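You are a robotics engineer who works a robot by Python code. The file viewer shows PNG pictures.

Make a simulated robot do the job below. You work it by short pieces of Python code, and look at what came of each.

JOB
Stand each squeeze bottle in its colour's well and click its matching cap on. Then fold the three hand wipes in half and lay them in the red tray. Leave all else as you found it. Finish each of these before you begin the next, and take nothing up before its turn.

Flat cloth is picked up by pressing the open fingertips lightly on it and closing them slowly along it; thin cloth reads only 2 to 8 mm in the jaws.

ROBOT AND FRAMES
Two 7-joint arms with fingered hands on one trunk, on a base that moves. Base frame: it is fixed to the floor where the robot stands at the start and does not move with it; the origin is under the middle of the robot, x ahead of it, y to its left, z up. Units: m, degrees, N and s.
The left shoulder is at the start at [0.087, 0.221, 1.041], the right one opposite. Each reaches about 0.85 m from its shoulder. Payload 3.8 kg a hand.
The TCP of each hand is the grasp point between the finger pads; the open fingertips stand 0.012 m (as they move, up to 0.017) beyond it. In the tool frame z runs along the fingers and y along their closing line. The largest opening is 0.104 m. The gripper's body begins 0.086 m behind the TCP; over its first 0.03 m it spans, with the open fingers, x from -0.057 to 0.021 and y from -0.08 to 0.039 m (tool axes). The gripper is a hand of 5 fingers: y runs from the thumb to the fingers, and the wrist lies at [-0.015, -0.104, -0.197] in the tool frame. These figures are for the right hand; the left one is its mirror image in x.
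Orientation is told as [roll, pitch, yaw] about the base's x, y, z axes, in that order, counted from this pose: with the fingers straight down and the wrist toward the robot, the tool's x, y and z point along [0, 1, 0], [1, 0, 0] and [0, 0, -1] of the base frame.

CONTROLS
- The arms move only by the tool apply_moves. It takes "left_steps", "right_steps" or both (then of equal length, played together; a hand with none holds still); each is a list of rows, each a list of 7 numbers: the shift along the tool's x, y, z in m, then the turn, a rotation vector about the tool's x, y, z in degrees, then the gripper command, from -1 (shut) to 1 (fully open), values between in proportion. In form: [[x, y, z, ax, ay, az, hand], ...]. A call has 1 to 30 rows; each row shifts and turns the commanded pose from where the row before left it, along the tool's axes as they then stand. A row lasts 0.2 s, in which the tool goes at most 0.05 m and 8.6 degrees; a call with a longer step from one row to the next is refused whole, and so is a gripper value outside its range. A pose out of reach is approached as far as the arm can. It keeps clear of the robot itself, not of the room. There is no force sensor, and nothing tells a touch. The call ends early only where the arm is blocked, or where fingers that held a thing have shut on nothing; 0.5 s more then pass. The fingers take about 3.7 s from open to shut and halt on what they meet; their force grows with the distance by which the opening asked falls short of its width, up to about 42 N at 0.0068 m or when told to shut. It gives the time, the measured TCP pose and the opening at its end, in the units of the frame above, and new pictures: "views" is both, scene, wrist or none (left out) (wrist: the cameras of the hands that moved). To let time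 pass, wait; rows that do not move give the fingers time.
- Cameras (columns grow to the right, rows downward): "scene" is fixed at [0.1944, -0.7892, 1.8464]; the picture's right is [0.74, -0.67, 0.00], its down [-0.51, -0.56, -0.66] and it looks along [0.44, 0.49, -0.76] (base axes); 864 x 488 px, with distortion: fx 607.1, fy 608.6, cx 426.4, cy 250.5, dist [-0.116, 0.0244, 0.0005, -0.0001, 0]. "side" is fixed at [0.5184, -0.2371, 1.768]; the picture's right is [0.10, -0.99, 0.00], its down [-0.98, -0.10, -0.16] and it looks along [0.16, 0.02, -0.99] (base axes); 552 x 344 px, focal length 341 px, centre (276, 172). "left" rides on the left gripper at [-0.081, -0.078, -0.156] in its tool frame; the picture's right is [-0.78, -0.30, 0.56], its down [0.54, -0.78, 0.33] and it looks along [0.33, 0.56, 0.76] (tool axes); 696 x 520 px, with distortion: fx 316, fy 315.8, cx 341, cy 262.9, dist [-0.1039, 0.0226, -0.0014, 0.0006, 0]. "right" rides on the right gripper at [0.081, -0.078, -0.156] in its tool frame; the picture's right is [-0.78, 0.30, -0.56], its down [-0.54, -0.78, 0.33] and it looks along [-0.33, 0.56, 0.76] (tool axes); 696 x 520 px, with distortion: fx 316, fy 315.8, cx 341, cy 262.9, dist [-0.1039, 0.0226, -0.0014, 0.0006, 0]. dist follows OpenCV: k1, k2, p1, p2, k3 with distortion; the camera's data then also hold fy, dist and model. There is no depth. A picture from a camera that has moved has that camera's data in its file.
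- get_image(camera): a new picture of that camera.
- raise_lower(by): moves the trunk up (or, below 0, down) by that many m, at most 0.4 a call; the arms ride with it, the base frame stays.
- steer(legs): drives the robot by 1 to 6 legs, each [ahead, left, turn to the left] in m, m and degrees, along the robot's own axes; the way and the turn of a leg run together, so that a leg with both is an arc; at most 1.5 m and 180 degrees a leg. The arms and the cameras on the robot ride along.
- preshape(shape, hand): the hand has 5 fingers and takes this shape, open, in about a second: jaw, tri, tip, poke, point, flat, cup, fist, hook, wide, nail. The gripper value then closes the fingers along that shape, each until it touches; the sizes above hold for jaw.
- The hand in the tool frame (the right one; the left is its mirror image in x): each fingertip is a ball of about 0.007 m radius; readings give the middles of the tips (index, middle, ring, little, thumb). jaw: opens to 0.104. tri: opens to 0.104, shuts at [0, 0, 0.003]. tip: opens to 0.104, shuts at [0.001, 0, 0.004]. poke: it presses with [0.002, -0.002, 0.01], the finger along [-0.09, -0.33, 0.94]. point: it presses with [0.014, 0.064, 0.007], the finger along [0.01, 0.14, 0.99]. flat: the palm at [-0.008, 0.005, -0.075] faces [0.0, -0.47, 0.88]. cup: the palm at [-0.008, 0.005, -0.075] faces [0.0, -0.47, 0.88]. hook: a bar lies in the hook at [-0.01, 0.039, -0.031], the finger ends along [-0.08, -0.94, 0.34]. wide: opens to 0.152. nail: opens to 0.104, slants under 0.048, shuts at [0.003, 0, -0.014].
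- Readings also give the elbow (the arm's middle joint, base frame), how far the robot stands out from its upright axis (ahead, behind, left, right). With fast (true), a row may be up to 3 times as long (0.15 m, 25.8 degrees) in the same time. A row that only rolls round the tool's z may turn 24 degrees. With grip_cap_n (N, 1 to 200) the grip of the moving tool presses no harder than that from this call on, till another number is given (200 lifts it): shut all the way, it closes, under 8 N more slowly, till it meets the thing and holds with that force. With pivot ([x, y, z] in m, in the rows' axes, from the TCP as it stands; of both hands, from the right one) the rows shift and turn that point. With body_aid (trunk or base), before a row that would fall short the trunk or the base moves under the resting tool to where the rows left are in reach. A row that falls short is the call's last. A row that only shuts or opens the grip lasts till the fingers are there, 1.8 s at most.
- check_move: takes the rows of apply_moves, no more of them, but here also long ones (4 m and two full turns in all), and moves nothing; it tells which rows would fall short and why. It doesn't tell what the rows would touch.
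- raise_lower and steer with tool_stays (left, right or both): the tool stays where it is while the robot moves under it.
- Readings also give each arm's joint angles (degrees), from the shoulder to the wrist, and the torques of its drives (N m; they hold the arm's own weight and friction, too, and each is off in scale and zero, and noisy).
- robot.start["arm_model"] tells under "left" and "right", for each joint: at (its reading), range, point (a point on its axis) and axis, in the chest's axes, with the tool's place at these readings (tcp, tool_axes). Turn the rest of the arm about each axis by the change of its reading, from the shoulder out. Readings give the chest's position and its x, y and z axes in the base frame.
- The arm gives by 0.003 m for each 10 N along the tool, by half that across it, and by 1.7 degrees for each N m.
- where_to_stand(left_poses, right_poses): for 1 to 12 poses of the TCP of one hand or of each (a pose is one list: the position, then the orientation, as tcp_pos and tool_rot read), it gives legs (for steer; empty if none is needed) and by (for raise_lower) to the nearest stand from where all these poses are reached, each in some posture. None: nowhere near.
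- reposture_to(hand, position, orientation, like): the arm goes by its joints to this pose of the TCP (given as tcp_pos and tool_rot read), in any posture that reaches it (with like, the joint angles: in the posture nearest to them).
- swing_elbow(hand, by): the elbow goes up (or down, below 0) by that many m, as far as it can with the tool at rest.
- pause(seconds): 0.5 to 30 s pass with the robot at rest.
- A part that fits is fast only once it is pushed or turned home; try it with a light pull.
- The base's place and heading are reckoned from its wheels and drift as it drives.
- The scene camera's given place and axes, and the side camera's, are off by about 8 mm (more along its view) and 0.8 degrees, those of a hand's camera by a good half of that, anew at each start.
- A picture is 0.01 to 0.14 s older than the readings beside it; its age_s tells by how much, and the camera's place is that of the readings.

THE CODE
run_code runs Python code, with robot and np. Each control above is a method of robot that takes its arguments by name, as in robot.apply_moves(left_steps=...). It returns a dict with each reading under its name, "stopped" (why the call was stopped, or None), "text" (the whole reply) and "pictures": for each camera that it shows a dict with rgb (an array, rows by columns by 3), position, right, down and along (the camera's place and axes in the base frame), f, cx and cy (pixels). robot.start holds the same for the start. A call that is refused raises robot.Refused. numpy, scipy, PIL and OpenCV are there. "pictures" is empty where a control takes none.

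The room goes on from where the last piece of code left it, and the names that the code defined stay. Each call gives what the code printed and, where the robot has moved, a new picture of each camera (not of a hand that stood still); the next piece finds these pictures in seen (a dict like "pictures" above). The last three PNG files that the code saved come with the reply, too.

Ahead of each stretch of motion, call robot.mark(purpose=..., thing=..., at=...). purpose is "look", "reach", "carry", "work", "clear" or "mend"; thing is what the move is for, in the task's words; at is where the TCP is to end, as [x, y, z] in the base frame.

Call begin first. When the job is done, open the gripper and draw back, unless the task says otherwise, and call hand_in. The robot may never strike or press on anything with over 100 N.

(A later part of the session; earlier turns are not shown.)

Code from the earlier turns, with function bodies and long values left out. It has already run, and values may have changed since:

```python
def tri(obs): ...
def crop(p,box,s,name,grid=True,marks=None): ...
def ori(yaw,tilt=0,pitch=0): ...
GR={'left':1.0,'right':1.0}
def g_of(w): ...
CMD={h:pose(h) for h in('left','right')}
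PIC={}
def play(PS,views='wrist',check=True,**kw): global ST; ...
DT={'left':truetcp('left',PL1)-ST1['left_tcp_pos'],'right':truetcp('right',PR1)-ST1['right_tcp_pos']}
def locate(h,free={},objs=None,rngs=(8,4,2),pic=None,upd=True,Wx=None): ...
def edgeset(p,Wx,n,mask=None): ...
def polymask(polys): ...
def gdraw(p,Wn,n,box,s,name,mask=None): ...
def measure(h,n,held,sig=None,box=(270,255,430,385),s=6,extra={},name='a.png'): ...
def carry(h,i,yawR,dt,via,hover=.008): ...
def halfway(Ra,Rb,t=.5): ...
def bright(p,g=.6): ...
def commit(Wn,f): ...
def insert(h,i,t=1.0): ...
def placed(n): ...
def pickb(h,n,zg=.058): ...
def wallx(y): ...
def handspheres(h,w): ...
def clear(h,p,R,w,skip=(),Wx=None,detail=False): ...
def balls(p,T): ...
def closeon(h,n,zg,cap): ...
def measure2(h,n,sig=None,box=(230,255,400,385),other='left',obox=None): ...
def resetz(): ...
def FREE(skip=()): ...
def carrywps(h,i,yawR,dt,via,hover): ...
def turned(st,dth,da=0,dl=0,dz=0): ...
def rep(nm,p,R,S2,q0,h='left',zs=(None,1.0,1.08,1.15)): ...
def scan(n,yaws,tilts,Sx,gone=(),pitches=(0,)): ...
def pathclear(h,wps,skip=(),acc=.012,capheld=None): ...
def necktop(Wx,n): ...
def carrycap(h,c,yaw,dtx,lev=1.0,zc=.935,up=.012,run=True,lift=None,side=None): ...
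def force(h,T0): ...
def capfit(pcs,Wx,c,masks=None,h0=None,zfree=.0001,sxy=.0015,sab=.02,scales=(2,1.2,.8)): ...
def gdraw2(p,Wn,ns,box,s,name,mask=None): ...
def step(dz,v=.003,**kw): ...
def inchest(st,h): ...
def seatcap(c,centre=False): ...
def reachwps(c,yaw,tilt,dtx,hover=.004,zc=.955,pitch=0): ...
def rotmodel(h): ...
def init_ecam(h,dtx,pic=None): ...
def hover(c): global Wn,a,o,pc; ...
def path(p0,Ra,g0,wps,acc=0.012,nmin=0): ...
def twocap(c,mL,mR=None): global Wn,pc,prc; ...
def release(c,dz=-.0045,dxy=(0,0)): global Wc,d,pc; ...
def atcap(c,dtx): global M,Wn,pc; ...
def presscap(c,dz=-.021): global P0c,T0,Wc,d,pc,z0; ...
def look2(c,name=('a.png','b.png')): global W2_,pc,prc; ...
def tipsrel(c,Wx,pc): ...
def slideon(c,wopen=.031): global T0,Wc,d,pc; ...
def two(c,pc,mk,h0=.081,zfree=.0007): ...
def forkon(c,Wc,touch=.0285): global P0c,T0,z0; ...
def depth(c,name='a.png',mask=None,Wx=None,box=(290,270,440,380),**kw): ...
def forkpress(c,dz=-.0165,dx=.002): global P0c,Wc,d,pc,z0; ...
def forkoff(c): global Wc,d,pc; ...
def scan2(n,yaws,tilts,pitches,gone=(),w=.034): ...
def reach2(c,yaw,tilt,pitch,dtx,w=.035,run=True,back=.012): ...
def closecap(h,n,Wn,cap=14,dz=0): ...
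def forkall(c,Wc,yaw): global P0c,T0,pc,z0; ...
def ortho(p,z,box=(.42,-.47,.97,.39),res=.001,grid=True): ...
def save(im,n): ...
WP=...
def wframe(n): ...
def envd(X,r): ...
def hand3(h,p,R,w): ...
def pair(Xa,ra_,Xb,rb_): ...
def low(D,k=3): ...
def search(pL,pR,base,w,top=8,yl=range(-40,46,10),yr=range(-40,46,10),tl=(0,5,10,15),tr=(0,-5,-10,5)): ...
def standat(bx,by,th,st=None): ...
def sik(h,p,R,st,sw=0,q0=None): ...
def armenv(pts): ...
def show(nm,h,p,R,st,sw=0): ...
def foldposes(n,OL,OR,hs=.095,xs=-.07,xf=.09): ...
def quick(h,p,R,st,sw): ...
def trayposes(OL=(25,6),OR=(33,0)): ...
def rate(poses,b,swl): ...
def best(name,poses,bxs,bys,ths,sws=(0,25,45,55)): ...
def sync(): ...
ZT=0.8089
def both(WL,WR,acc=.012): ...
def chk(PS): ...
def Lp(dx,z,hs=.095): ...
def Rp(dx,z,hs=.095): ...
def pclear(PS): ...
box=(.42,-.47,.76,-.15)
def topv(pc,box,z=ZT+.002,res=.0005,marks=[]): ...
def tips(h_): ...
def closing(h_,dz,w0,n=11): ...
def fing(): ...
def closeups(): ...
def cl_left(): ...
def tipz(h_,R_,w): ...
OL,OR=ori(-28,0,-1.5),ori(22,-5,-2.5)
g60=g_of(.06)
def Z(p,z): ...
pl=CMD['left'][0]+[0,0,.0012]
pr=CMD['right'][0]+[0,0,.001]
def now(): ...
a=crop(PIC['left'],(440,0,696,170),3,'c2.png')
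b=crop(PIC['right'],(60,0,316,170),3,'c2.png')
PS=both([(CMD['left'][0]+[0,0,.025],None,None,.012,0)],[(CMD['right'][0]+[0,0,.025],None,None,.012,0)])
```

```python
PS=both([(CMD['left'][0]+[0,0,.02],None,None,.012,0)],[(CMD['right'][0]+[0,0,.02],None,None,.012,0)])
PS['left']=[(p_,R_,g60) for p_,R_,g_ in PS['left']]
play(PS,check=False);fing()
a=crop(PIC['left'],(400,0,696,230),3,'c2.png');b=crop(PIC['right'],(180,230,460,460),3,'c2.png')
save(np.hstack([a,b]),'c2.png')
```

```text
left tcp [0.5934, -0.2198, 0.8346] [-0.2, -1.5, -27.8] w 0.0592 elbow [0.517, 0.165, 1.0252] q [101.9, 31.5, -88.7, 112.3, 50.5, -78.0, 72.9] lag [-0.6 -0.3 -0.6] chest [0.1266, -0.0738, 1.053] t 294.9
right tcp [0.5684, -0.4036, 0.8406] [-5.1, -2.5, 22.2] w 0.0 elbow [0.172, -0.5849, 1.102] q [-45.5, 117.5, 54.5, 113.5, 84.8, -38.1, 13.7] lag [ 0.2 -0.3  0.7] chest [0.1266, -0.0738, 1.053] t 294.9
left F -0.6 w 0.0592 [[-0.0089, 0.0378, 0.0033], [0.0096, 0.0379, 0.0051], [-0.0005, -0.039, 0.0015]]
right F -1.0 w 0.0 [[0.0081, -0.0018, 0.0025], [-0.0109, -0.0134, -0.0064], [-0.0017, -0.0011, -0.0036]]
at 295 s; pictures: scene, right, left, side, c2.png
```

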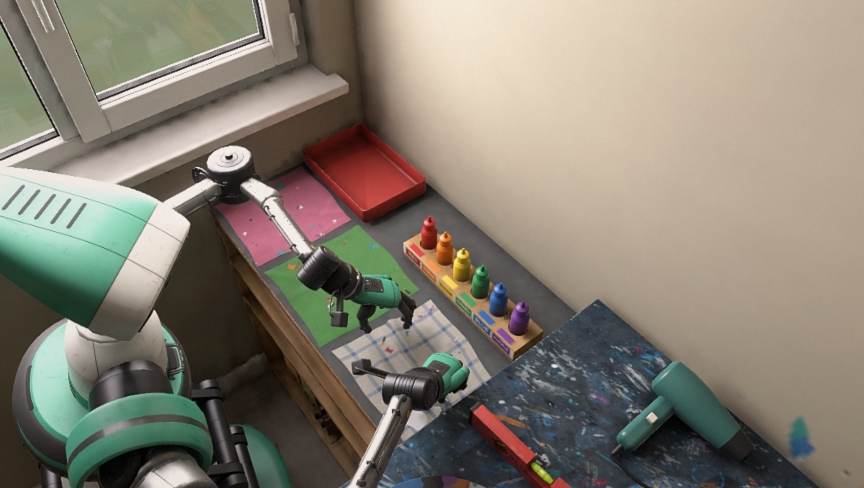

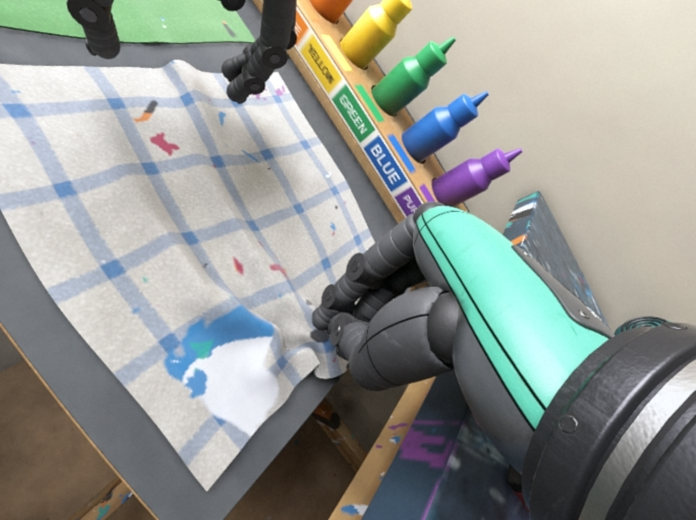

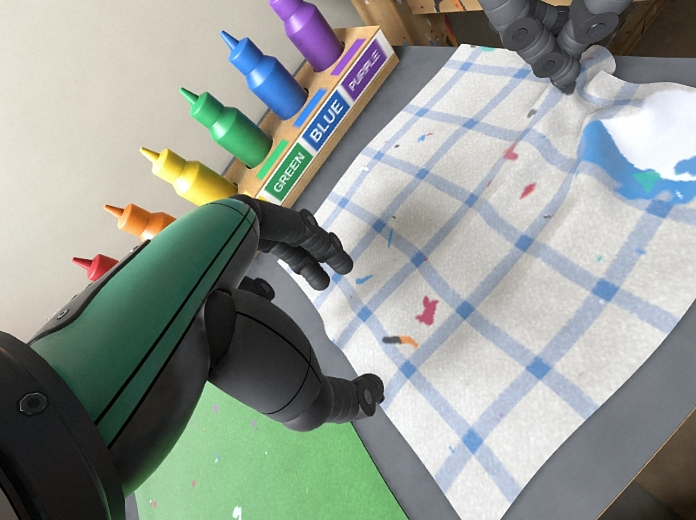

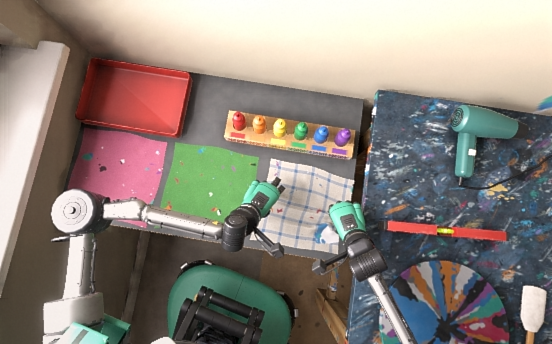

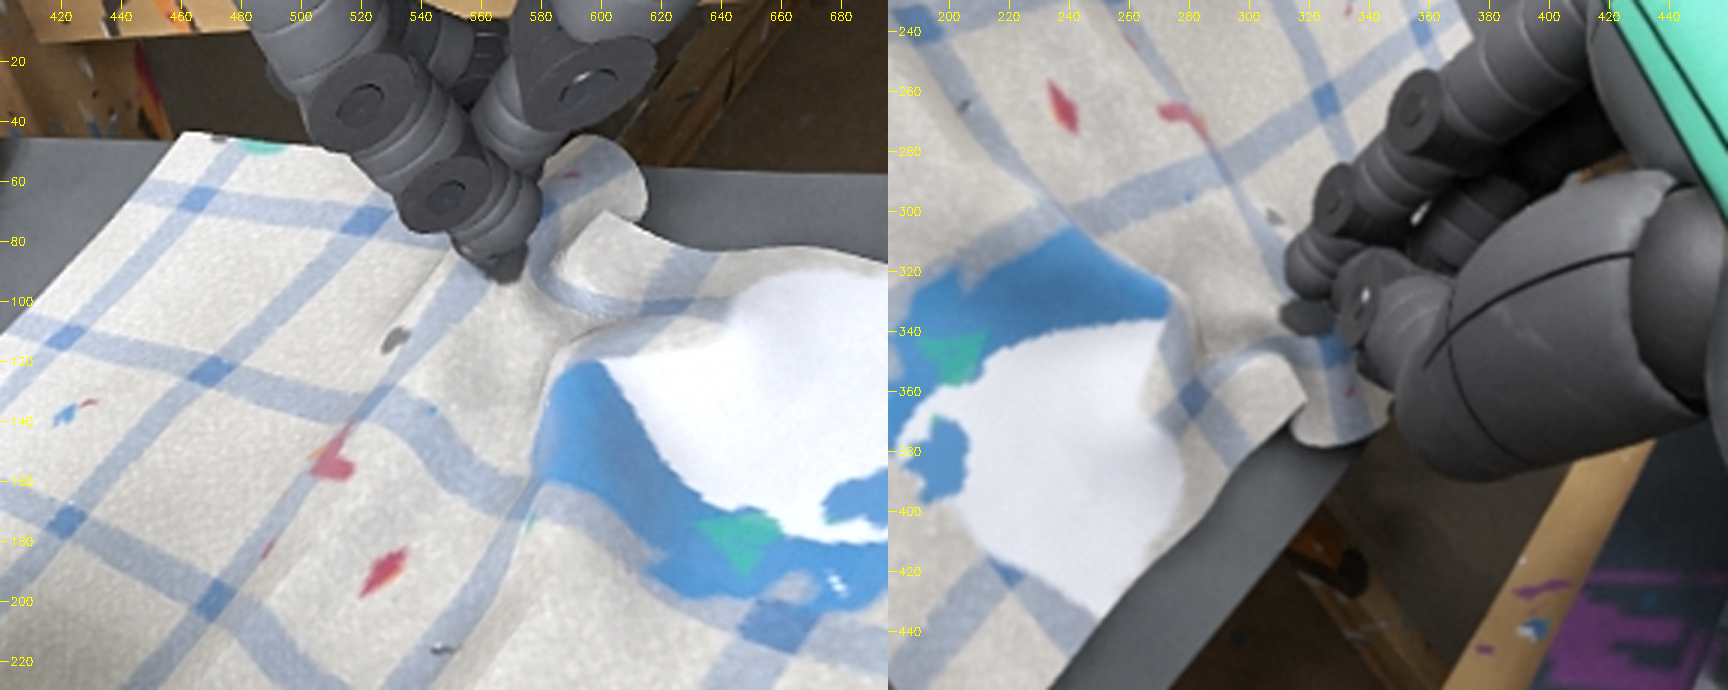

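```python
pcL,_,ML=locate('left');pcR,_,MR=locate('right')
mk=[WP['white']]+list(tips('left'))+list(tips('right'))
save(np.hstack([topv(pcL,box,marks=mk),topv(pcR,box,marks=mk)]),'t1.png')
for nm,a,b in[('dark',(563,88),(318,336)),('reddot',(590,58),(334,360)),('grey',(532,113),(308,302)),('red',(511,154),(279,268)),('red2',(528,191),(238,265)),('bluecross',(603,104),(282,361)),('pleat tip',(602,70),(311,346)),('bluecorner',(598,120),(273,334)),('Lred',(427,311),(164,143)),('Lcross',(363,312),(187,100)),('cross2',(419,258),(217,161)),('cross3',(471,200),(256,221))]:
    try: print(nm,tri([pcL,pcR],[a,b]))
    except Exception as e: print(e);break
```

```text
cam [-3.2  2.1 -1.9] [ 0.13 -0.66  0.15] n 469 mad 0.36
true tcp [ 0.5845 -0.2195  0.8443] d told [-8.9  0.3  9.7] d cmd [-9.5 -0.   9.1]
cam [-4.1 -1.8  5. ] [ 0.78 -0.13 -0.49] n 415 mad 0.32
true tcp [ 0.5635 -0.4027  0.8437] d told [-4.9  0.9  3.1] d cmd [-4.7  0.6  3.8]
tri() takes 1 positional argument but 2 were given
at 295 s; pictures: t1.png
```

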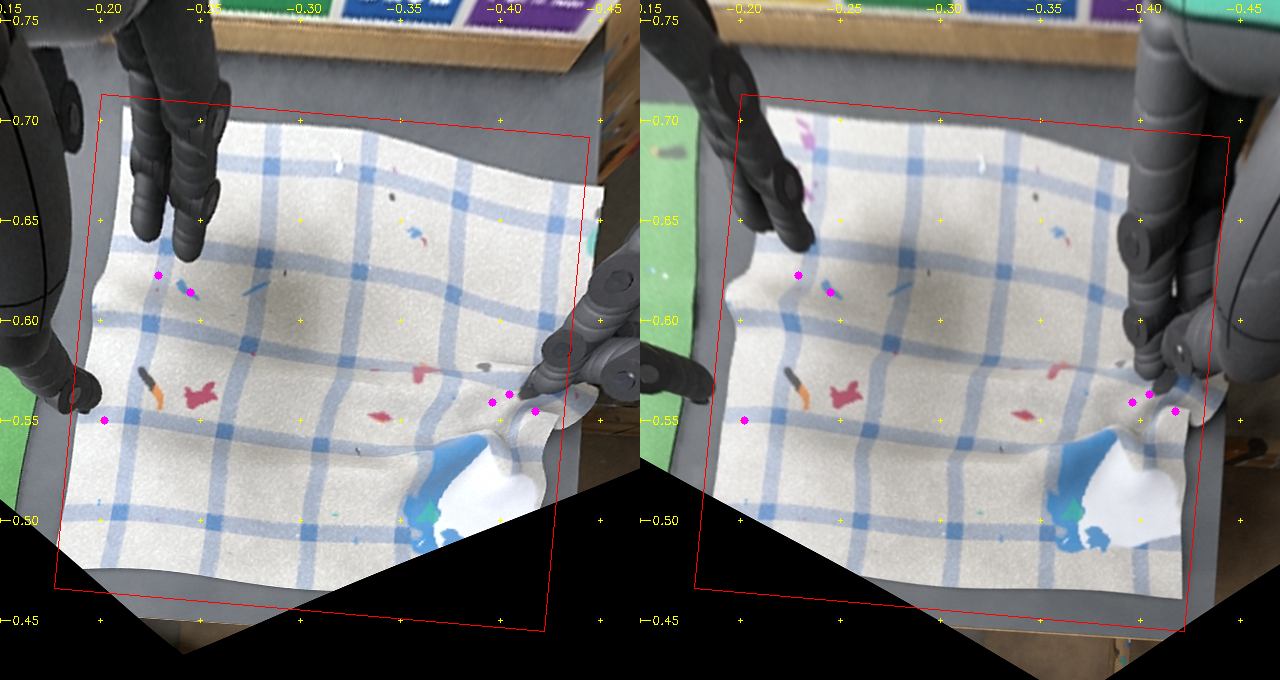

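```python
for nm,a,b in[('dark',(563,88),(318,336)),('reddot',(590,58),(334,360)),('grey',(532,113),(308,302)),('red',(511,154),(279,268)),('red2',(528,191),(238,265)),('bluecross',(603,104),(282,361)),('pleat tip',(602,70),(311,346)),('bluecorner',(598,120),(273,334)),('Lred',(427,311),(164,143)),('Lcross',(363,312),(187,100)),('cross2',(419,258),(217,161)),('cross3',(471,200),(256,221)),('Lblue',(366,279),(222,117)),('Lcross0',(408,370),(113,104))]:
    X,e=tri([(pcL,a),(pcR,b)]);print(nm,X.round(4),round((X[2]-ZT)*1000,1),e)
```

```text
dark [ 0.5656 -0.4105  0.8139] 5.0 [array([0.1, 0.1]), array([ 0.1, -0.1])]
reddot [ 0.5578 -0.4265  0.8221] 13.2 [array([-0.7, -0.6]), array([-0.7,  0.3])]
grey [ 0.5741 -0.3884  0.8157] 6.8 [array([-0.6, -0.6]), array([-0.7,  0.3])]
red [ 0.5722 -0.3582  0.8149] 6.0 [array([-1.2, -1.2]), array([-1.4,  0.6])]
red2 [ 0.553  -0.3411  0.8088] -0.1 [array([-1.1, -1.1]), array([-1.3,  0.5])]
bluecross [ 0.5396 -0.4064  0.8075] -1.4 [array([3.2, 2.4]), array([ 3.3, -1.8])]
pleat tip [ 0.5419 -0.4029  0.837 ] 28.1 [array([-0.8, -0.7]), array([-0.9,  0.4])]
bluecorner [ 0.536  -0.3858  0.8212] 12.3 [array([-1.4, -1.2]), array([-1.4,  0.7])]
Lred [ 0.565  -0.2499  0.8065] -2.4 [array([-0.5, -0.6]), array([-0.8,  0.2])]
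Lcross [ 0.6004 -0.225   0.8091] 0.2 [array([0.4, 0.4]), array([ 0.6, -0.2])]
cross2 [ 0.5878 -0.2751  0.8108] 1.9 [array([-0.4, -0.4]), array([-0.5,  0.2])]
cross3 [ 0.5809 -0.3235  0.812 ] 3.1 [array([-2.4, -2.6]), array([-3.1,  1.1])]
Lblue [ 0.6149 -0.2448  0.8103] 1.4 [array([-1.1, -1.3]), array([-1.5,  0.5])]
Lcross0 [ 0.5541 -0.2142  0.8038] -5.1 [array([0.1, 0.1]), array([ 0.2, -0.1])]
at 295 s; pictures: none, as the robot has not moved
```

```python
OL,OR=ori(-28,0,-.7),ori(22,-5,-1.2);g55=g_of(.055)
pL=np.array([.597,-.226,0])-DT['left'];pR=np.array([.572,-.398,0])-DT['right']
robot.mark(purpose='reach',thing='white hand wipe',at=[float(pL[0]),float(pL[1]),.807])
PS={'left':[(Z(pL,.836),OL,g55)]*9+[(Z(pL,z),OL,g55) for z in(.831,.823,.815,.810,.807)],
    'right':[(Z(pR,.842),OR,g55)]*9+[(Z(pR,z),OR,g55) for z in(.837,.828,.820,.8145,.8115)]}
PS['left'][1:9]=[(Z(pL,.836-.0002*i),OL,g55) for i in range(1,9)];PS['right'][1:9]=[(Z(pR,.842-.0002*i),OR,g55) for i in range(1,9)]
play(PS);fing()
robot.mark(purpose='work',thing='white hand wipe',at=[float(pL[0]),float(pL[1]),.807])
ws=[.05,.045,.04,.035]
play({'left':[(Z(pL,.807),OL,g_of(w_)) for w_ in ws],'right':[(Z(pR,.8115),OR,g_of(w_)) for w_ in ws]},check=False)
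fing();closeups()
```

```text
left tcp [0.6058, -0.2262, 0.8116] [-0.1, -0.8, -27.8] w 0.0536 elbow [0.517, 0.157, 1.016] q [99.9, 29.8, -90.4, 107.7, 49.0, -75.0, 71.8] lag [-0.7 -0.2  4.6] chest [0.1248, -0.073, 1.0543] t 298.2
right tcp [0.5766, -0.3979, 0.8156] [-5.3, -1.3, 22.2] w 0.0555 elbow [0.1931, -0.579, 1.1029] q [-48.3, 121.7, 52.9, 110.7, 82.5, -35.2, 16.4] lag [-0.1  0.7  4.1] chest [0.1248, -0.073, 1.0543] t 298.2
left F -7.4 w 0.0536 [[-0.0092, 0.0334, 0.0037], [0.0094, 0.0351, 0.0037], [0.0008, -0.0353, 0.003]]
right F -7.3 w 0.0555 [[0.0088, 0.0346, 0.004], [-0.0092, 0.0335, 0.0033], [-0.0002, -0.0354, 0.0028]]
left tcp [0.606, -0.2271, 0.8097] [-0.2, -1.2, -27.8] w 0.0159 elbow [0.5179, 0.1571, 1.0149] q [99.8, 29.9, -90.6, 108.0, 48.3, -74.8, 72.3] lag [-0.5 -1.1  2.7] chest [0.1253, -0.0738, 1.0539] t 301.1
right tcp [0.5765, -0.3981, 0.8133] [-5.0, -1.4, 22.1] w 0.0196 elbow [0.1919, -0.579, 1.101] q [-48.5, 121.5, 52.9, 110.8, 82.4, -35.0, 16.4] lag [-0.2  0.5  1.8] chest [0.1253, -0.0738, 1.0539] t 301.1
left F -5.7 w 0.0159 [[-0.0078, 0.0114, 0.0025], [0.0095, 0.0128, 0.0019], [-0.0011, -0.0082, -0.0005]]
right F -3.1 w 0.0196 [[0.008, 0.0145, 0.0022], [-0.0101, 0.0123, 0.0012], [0.0018, -0.0009, -0.0038]]
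at 302 s; pictures: scene, right, left, side, c1.png
```

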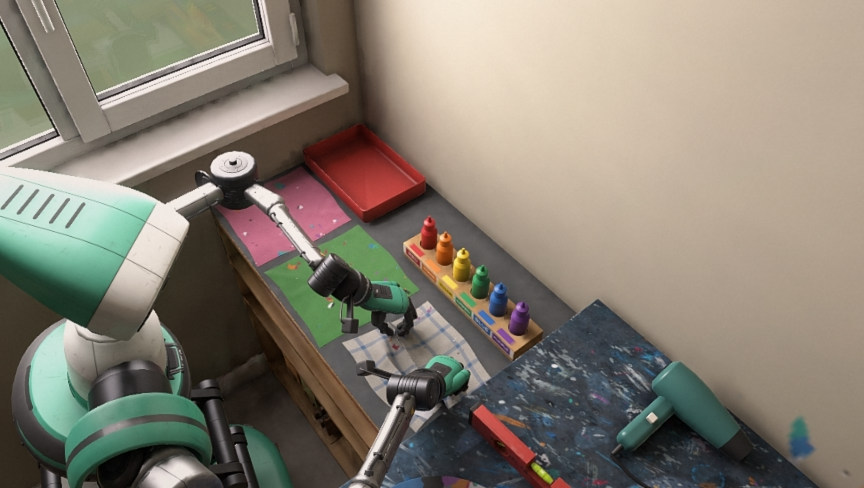

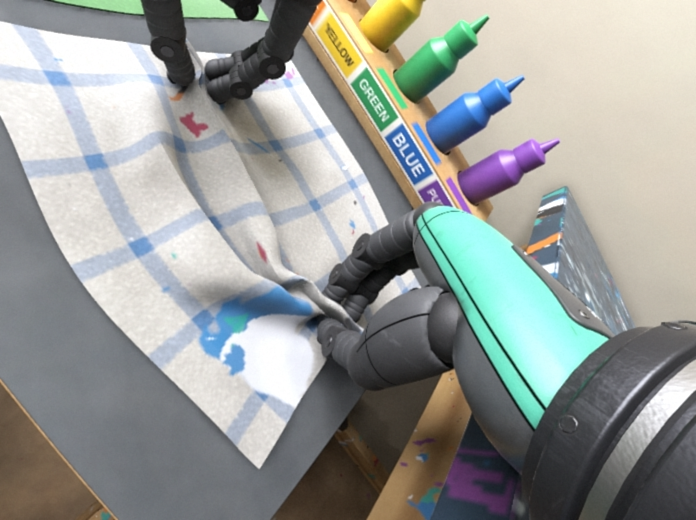

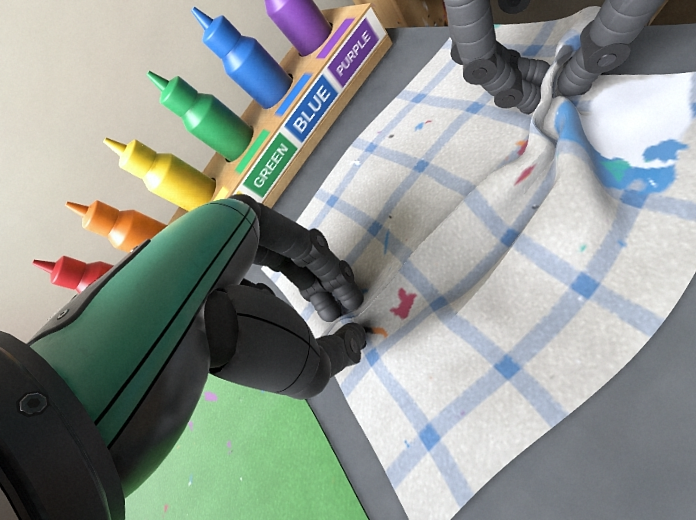

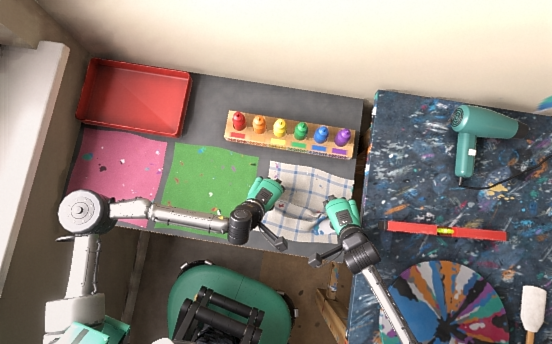

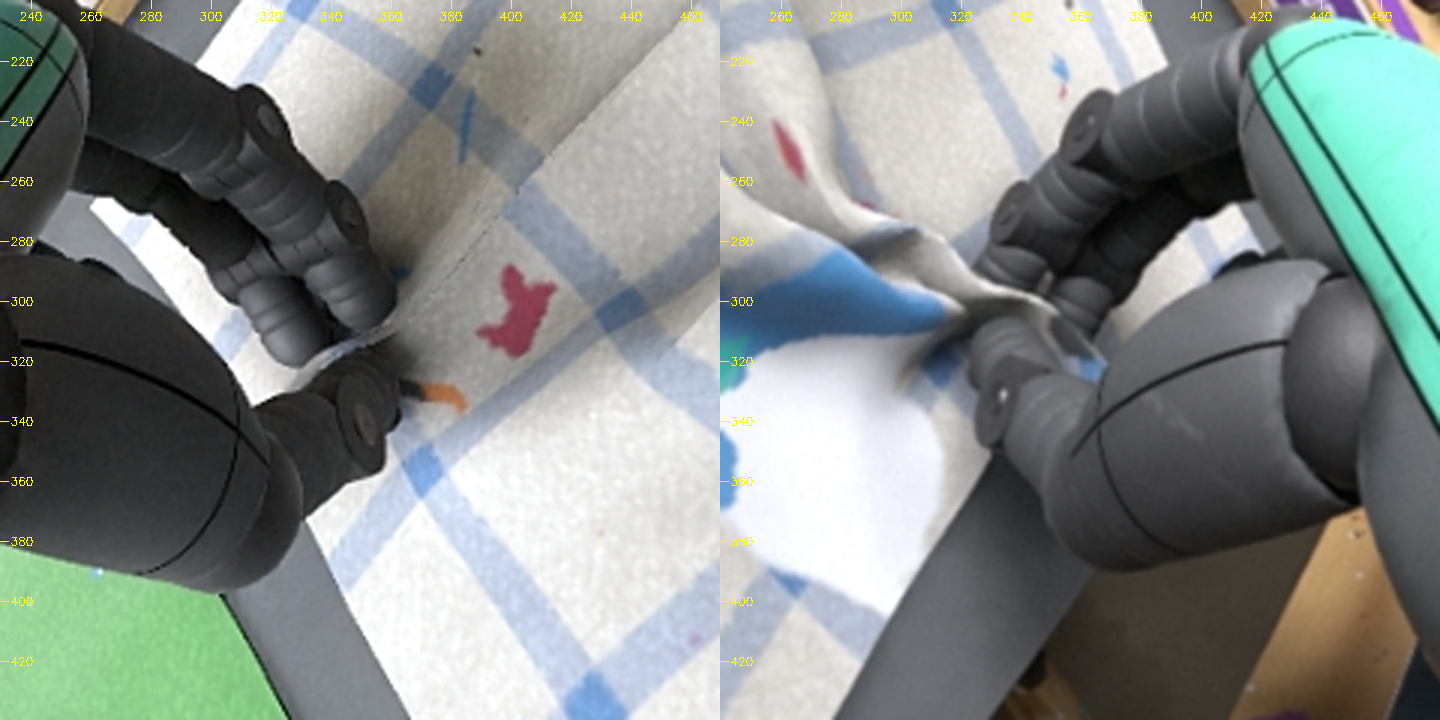

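```python
c,u,v=wframe('white')
PS={'left':[(CMD['left'][0]+[0,0,.001],OL,-1.)]*2,'right':[(CMD['right'][0]+[0,0,.001],OR,-1.)]*2}
for k,s in(('left',-1),('right',1)):
    p0=PS[k][-1][0];PS[k]+=path(p0,PS[k][-1][1],-1.,[(p0+np.r_[-u*.012+v*s*.002,.045],None,None,.015,0)])
play(PS,check=False);fing();closeups()
```

```text
left tcp [0.594, -0.227, 0.8535] [0.0, -0.9, -27.8] w 0.0022 elbow [0.5189, 0.156, 1.0348] q [104.2, 29.7, -87.6, 110.4, 53.8, -79.5, 72.0] lag [-0.3 -0.1  0.5] chest [0.1266, -0.0739, 1.0527] t 303.3
right tcp [0.5644, -0.3955, 0.8577] [-5.0, -1.3, 22.1] w 0.0019 elbow [0.173, -0.5829, 1.1089] q [-43.3, 118.2, 55.6, 114.3, 87.0, -41.5, 14.1] lag [-0.6  0.1  0.2] chest [0.1266, -0.0739, 1.0527] t 303.3
left F -0.7 w 0.0022 [[-0.0095, 0.0098, 0.004], [0.0111, 0.0036, 0.0011], [-0.003, -0.0005, -0.0003]]
right F -1.4 w 0.0019 [[0.0078, 0.0096, 0.0045], [-0.0086, 0.0057, 0.0034], [0.0016, -0.005, 0.0013]]
at 304 s; pictures: scene, right, left, side, c1.png
```

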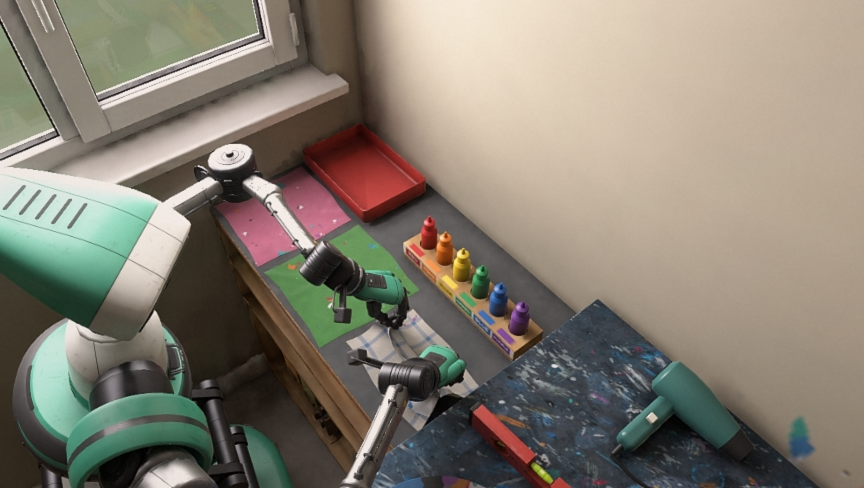

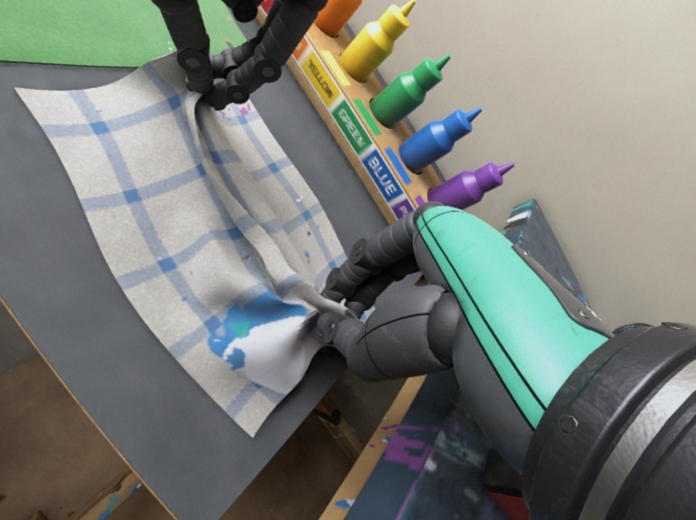

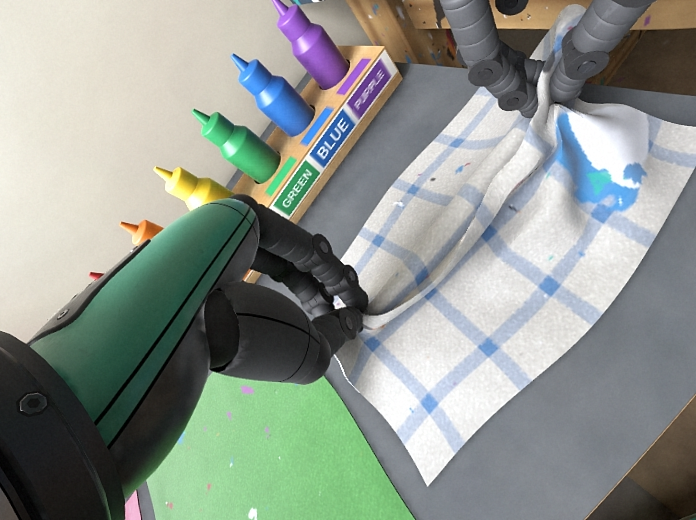

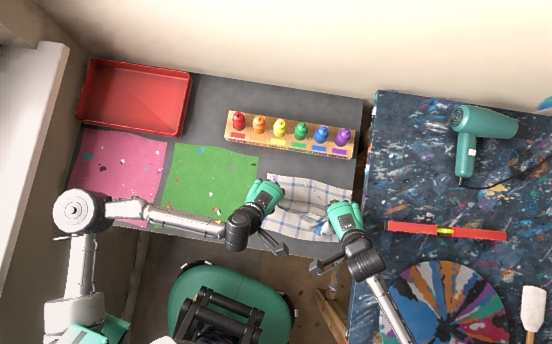

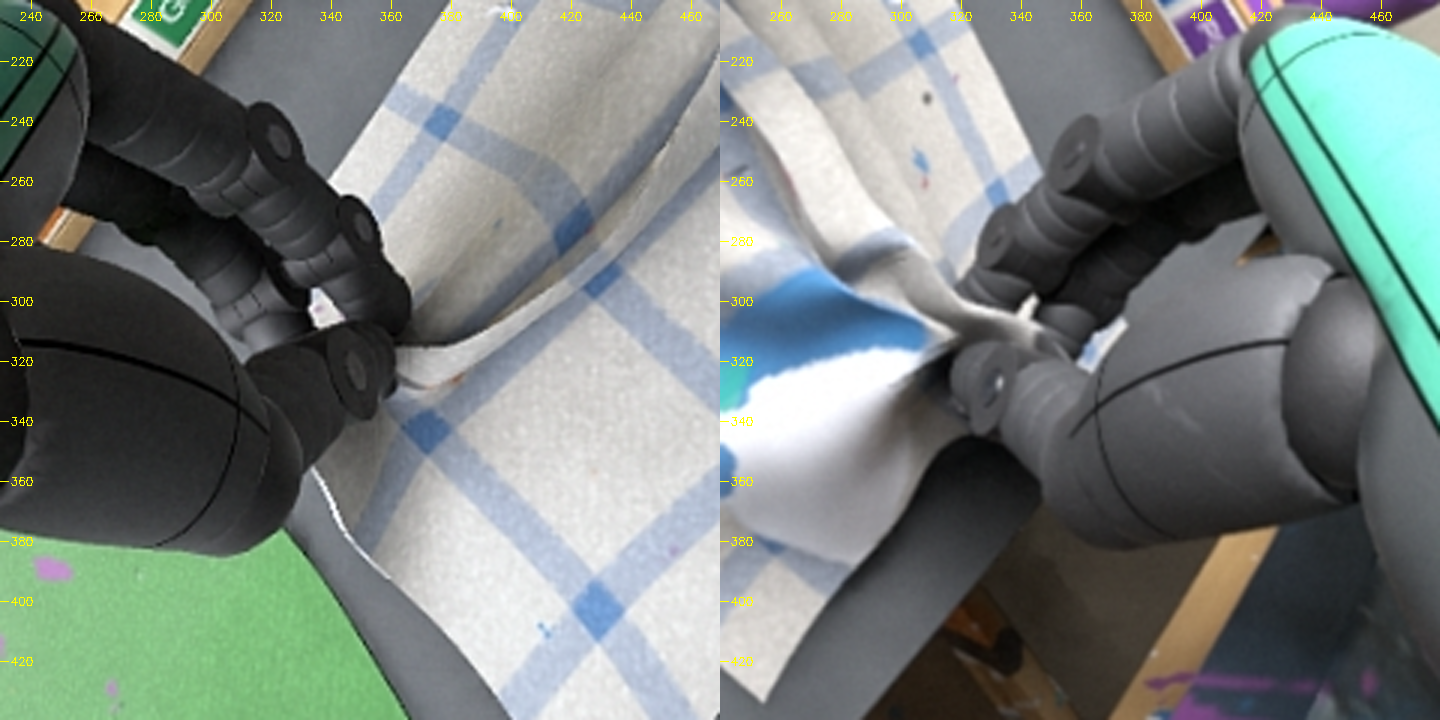

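```python
PS=both([(CMD['left'][0]+np.r_[-u*.045,.08],None,None,.02,0)],[(CMD['right'][0]+np.r_[-u*.045,.08],None,None,.02,0)],acc=.008)
pclear(PS)
play(PS);fing()
```

```text
rows 7 [('r.hi', 31), ('r.level', 49), ('l.rack', 117), ('l.bottles', 130)] pair 30
left tcp [0.5496, -0.2225, 0.9329] [-0.1, -0.9, -27.9] w 0.0015 elbow [0.518, 0.151, 1.0721] q [111.3, 28.7, -80.7, 115.9, 63.3, -89.2, 74.3] lag [ 0.1  0.5 -0.1] chest [0.1268, -0.0739, 1.0528] t 305.5
right tcp [0.5196, -0.3918, 0.9371] [-4.9, -1.2, 22.2] w 0.0019 elbow [0.1271, -0.5901, 1.1148] q [-31.7, 110.5, 58.8, 121.6, 94.9, -53.9, 11.9] lag [-0.5 -0.2 -0.4] chest [0.1268, -0.0739, 1.0528] t 305.5
left F -1.8 w 0.0015 [[-0.01, 0.0105, 0.004], [0.0103, 0.0035, 0.0015], [-0.003, -0.0005, -0.0003]]
right F -3.0 w 0.0019 [[0.0078, 0.0096, 0.0045], [-0.0086, 0.0057, 0.0034], [0.0035, -0.0039, 0.0009]]
at 306 s; pictures: scene, right, left, side
```

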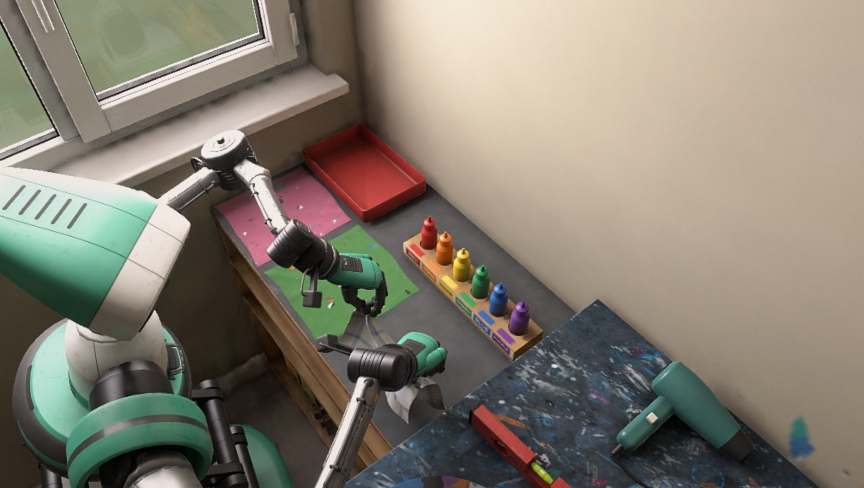

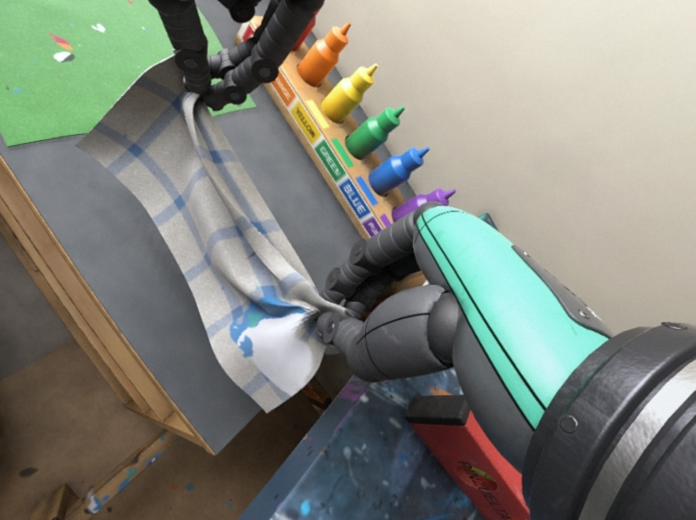

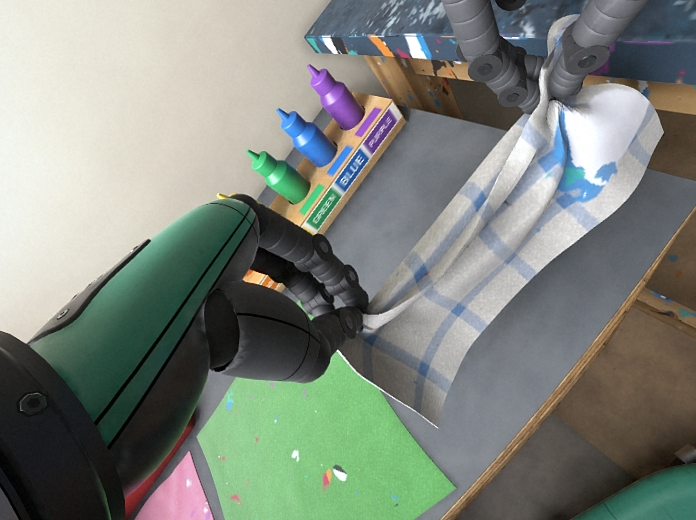

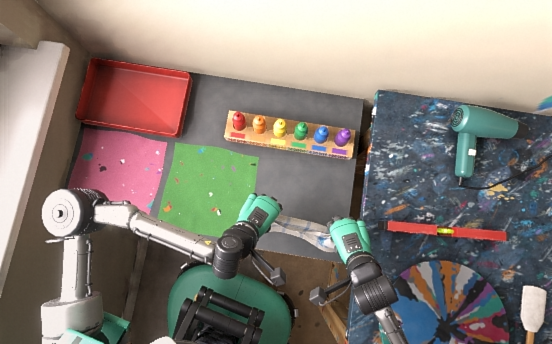

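```python
pcL,_,ML=locate('left');pcR,_,MR=locate('right')
crop(seen['scene'],(300,270,480,440),6,'c1.png')
crop(seen['side'],(230,185,380,285),7,'c2.png')
for nm,a,b in[('nearL',(438,427),(76,146)),('nearR',(663,131),(267,413))]:
    X,e=tri([(pcL,a),(pcR,b)]);print(nm,X.round(4),round((X[2]-ZT)*1000,1),e)
```

```text
cam [-0.7  2.2 -3.1] [ 0.18 -0.52  0.18] n 310 mad 0.29
true tcp [ 0.5425 -0.2221  0.941 ] d told [-7.1  0.4  8.1] d cmd [-7.   0.9  8. ]
cam [-4.1  0.8  3.8] [ 0.69 -0.27 -1.  ] n 368 mad 0.28
true tcp [ 0.5148 -0.3895  0.9393] d told [-4.8  2.3  2.2] d cmd [-5.3  2.2  1.8]
nearL [ 0.4925 -0.1868  0.8403] 31.4 [array([-0.1, -0.2]), array([-0.2,  0. ])]
nearR [ 0.4686 -0.418   0.8773] 68.4 [array([1.6, 1.4]), array([ 1.7, -0.8])]
at 306 s; pictures: c1.png, c2.png
```

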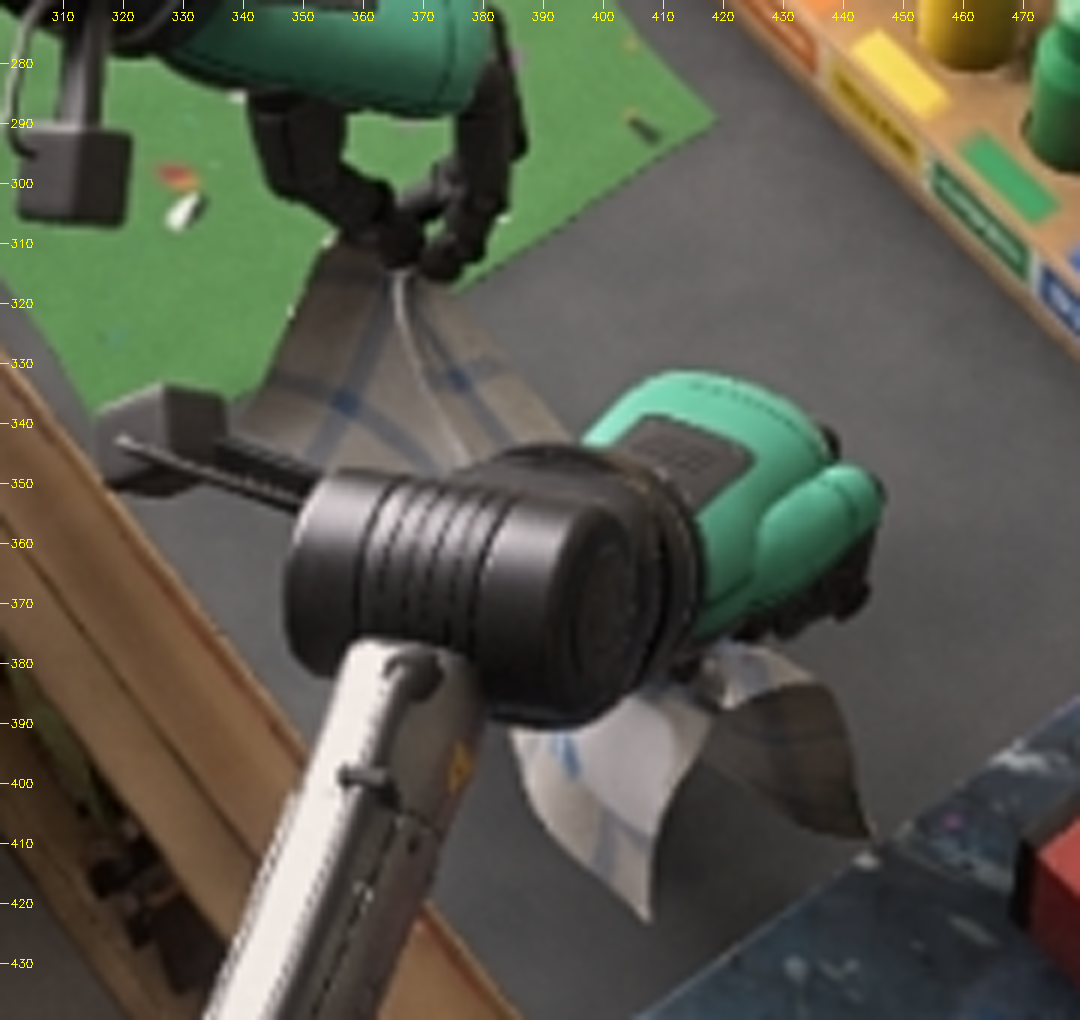

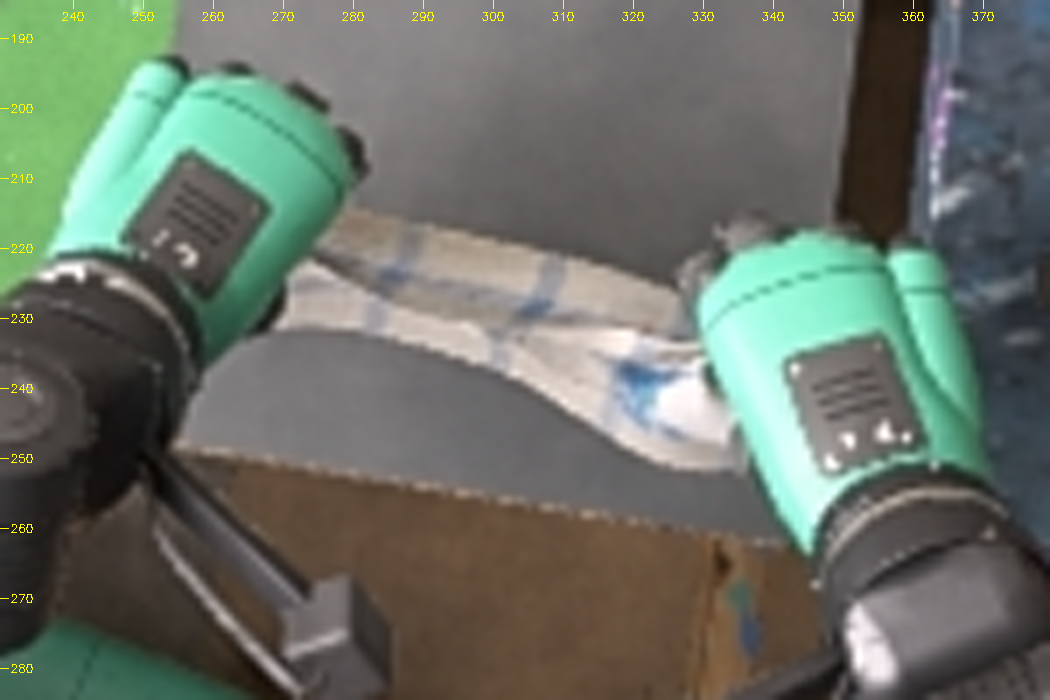

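```python
DT['left']=np.array([-.009,.0003,.009]);DT['right']=np.array([-.005,.001,.002])
m0=(CMD['left'][0]+DT['left']+CMD['right'][0]+DT['right'])[:2]/2;print(m0,c)
def LR(dx,zl,zr,hs=.0875,dy=0.):
    m=m0+u*dx+v*dy
    return np.r_[m+v*hs,zl]-DT['left'],np.r_[m-v*hs,zr]-DT['right']
K=[LR(-.03,.915,.895),LR(-.005,.895,.872,dy=.002),LR(.06,.868,.852,dy=.004),LR(.11,.842,.836,dy=.005),LR(.14,.829,.828,dy=.005)]
print([np.round(k[0]+DT['left'],3).tolist() for k in K],[np.round(k[1]+DT['right'],3).tolist() for k in K])
PS=both([(k[0],None,None,.018,.012) for k in K],[(k[1],None,None,.018,.012) for k in K],acc=.006)
pclear(PS);chk(PS)
XL,rL=hand3('left',K[-1][0]+DT['left'],OL,.035);XR,rR=hand3('right',K[-1][1]+DT['right'],OR,.035);print(low(envd(XL,rL)),low(envd(XR,rR)))
if pclear(PS)>.008:
    robot.mark(purpose='work',thing='white hand wipe',at=[float(x) for x in K[-1][0]])
    play(PS);fing()
```

```text
[ 0.5278 -0.3067] [ 0.5787 -0.311 ]
[[0.506, -0.217, 0.915], [0.531, -0.217, 0.895], [0.596, -0.221, 0.868], [0.646, -0.224, 0.842], [0.675, -0.227, 0.829]] [[0.49, -0.391, 0.895], [0.515, -0.391, 0.872], [0.58, -0.395, 0.852], [0.63, -0.398, 0.836], [0.66, -0.401, 0.828]]
rows 16 [('l.rack', 17), ('r.rack', 21), ('r.hi', 26), ('r.level', 28)] pair 31
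16 rows: every row is in reach
left fingertips at the last pose, as now bent (base frame): [[0.688, -0.24, 0.816], [0.692, -0.22, 0.818], [0.691, -0.202, 0.885], [0.695, -0.191, 0.89], [0.682, -0.229, 0.82]]
right fingertips at the last pose, as now bent (base frame): [[0.672, -0.391, 0.822], [0.674, -0.408, 0.824], [0.667, -0.422, 0.893], [0.67, -0.434, 0.899], [0.66, -0.401, 0.825]]
[('rack', 13), ('bottles', 33), ('hi', 189)] [('rack', 17), ('hi', 26), ('level', 28)]
rows 16 [('l.rack', 17), ('r.rack', 21), ('r.hi', 26), ('r.level', 28)] pair 31
left tcp [0.6835, -0.2271, 0.8201] [-0.1, -0.9, -27.8] w 0.0004 elbow [0.519, 0.1468, 1.0168] q [100.1, 27.9, -87.8, 92.8, 53.3, -68.7, 59.5] lag [-0.9 -0.   0.1] chest [0.1262, -0.0738, 1.0536] t 310.4
right tcp [0.6654, -0.4013, 0.8261] [-5.0, -1.4, 22.2] w 0.0019 elbow [0.262, -0.5458, 1.0999] q [-56.0, 135.8, 60.3, 88.8, 97.3, -35.7, 3.2] lag [0.3 0.8 0.1] chest [0.1262, -0.0738, 1.0536] t 310.4
left F 0.9 w 0.0004 [[-0.0094, 0.0088, 0.0033], [0.01, 0.003, 0.0019], [-0.003, -0.0005, -0.0003]]
right F 3.1 w 0.0019 [[0.0078, 0.0096, 0.0045], [-0.009, 0.0067, 0.0025], [0.0035, -0.0039, 0.0009]]
at 310 s; pictures: scene, right, left, side
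```

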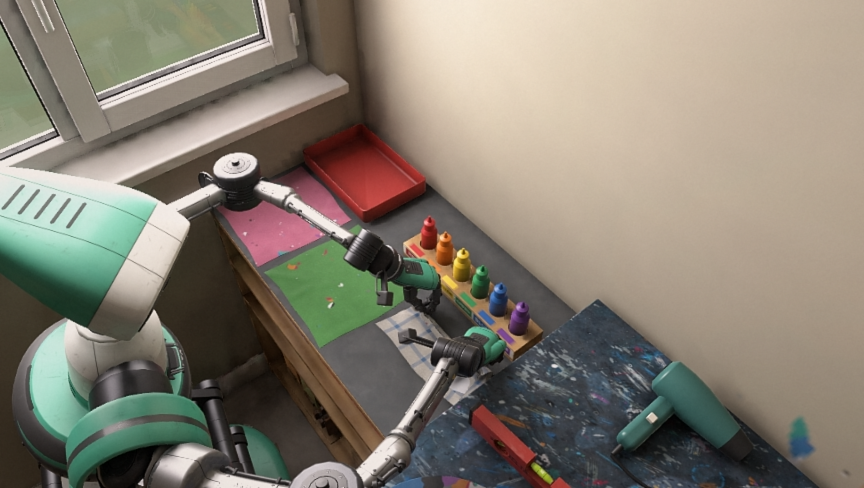

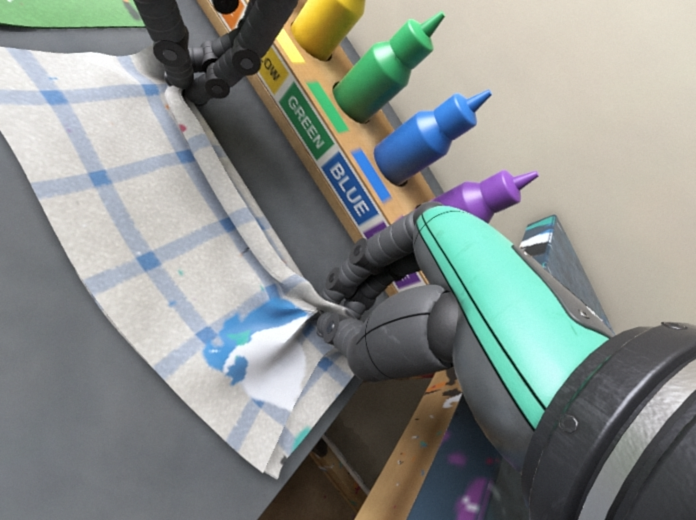

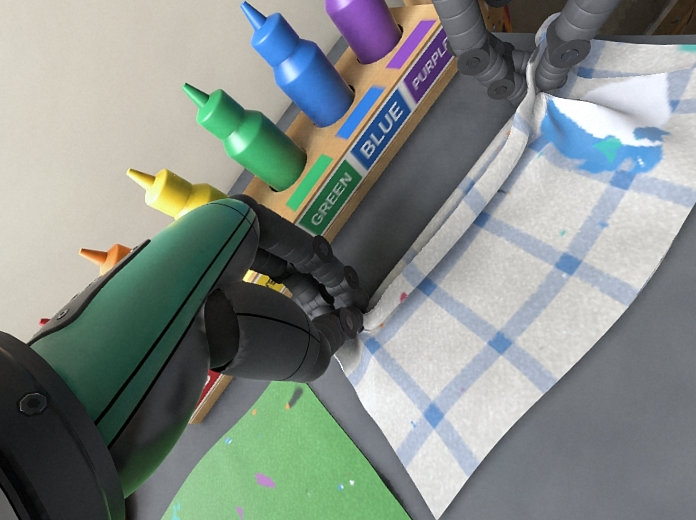

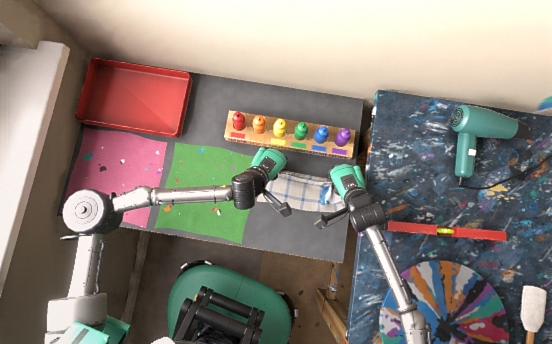

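```python
g35=g_of(.032)
robot.mark(purpose='clear',thing='white hand wipe',at=[float(x) for x in CMD['left'][0]+[0,0,.06]])
PS={}
for k in('left','right'):
    p0,R_=CMD[k];PS[k]=[(p0+[0,0,.0005*i],R_,g35) for i in range(1,7)]
    PS[k]+=path(PS[k][-1][0],R_,g35,[(p0+np.r_[u*.004,.03],None,None,.012,.01),(p0+np.r_[-u*.015,.075],None,None,.025,0)])
if pclear(PS)>.006: play(PS);fing()
```

```text
rows 12 [('l.rack', 14), ('r.rack', 18), ('r.hi', 26), ('r.level', 29)] pair 34
left tcp [0.6687, -0.2255, 0.8948] [-0.1, -0.9, -27.9] w 0.0337 elbow [0.5201, 0.15, 1.0521] q [107.3, 28.5, -84.6, 95.9, 60.4, -75.4, 58.6] lag [-0.7  0.3 -0.2] chest [0.1264, -0.0737, 1.0534] t 313.9
right tcp [0.6497, -0.4004, 0.9007] [-5.1, -1.3, 22.1] w 0.034 elbow [0.239, -0.5522, 1.1269] q [-47.7, 132.7, 62.3, 92.6, 101.2, -43.9, 2.7] lag [-0.4  0.4 -0.3] chest [0.1264, -0.0737, 1.0534] t 313.9
left F 1.1 w 0.0337 [[-0.0087, 0.0232, 0.0044], [0.008, 0.0229, 0.0034], [0.0, -0.0239, 0.0037]]
right F 3.1 w 0.034 [[0.0084, 0.0233, 0.0033], [-0.0088, 0.0233, 0.0026], [-0.0001, -0.0241, 0.0028]]
at 314 s; pictures: scene, right, left, side
```

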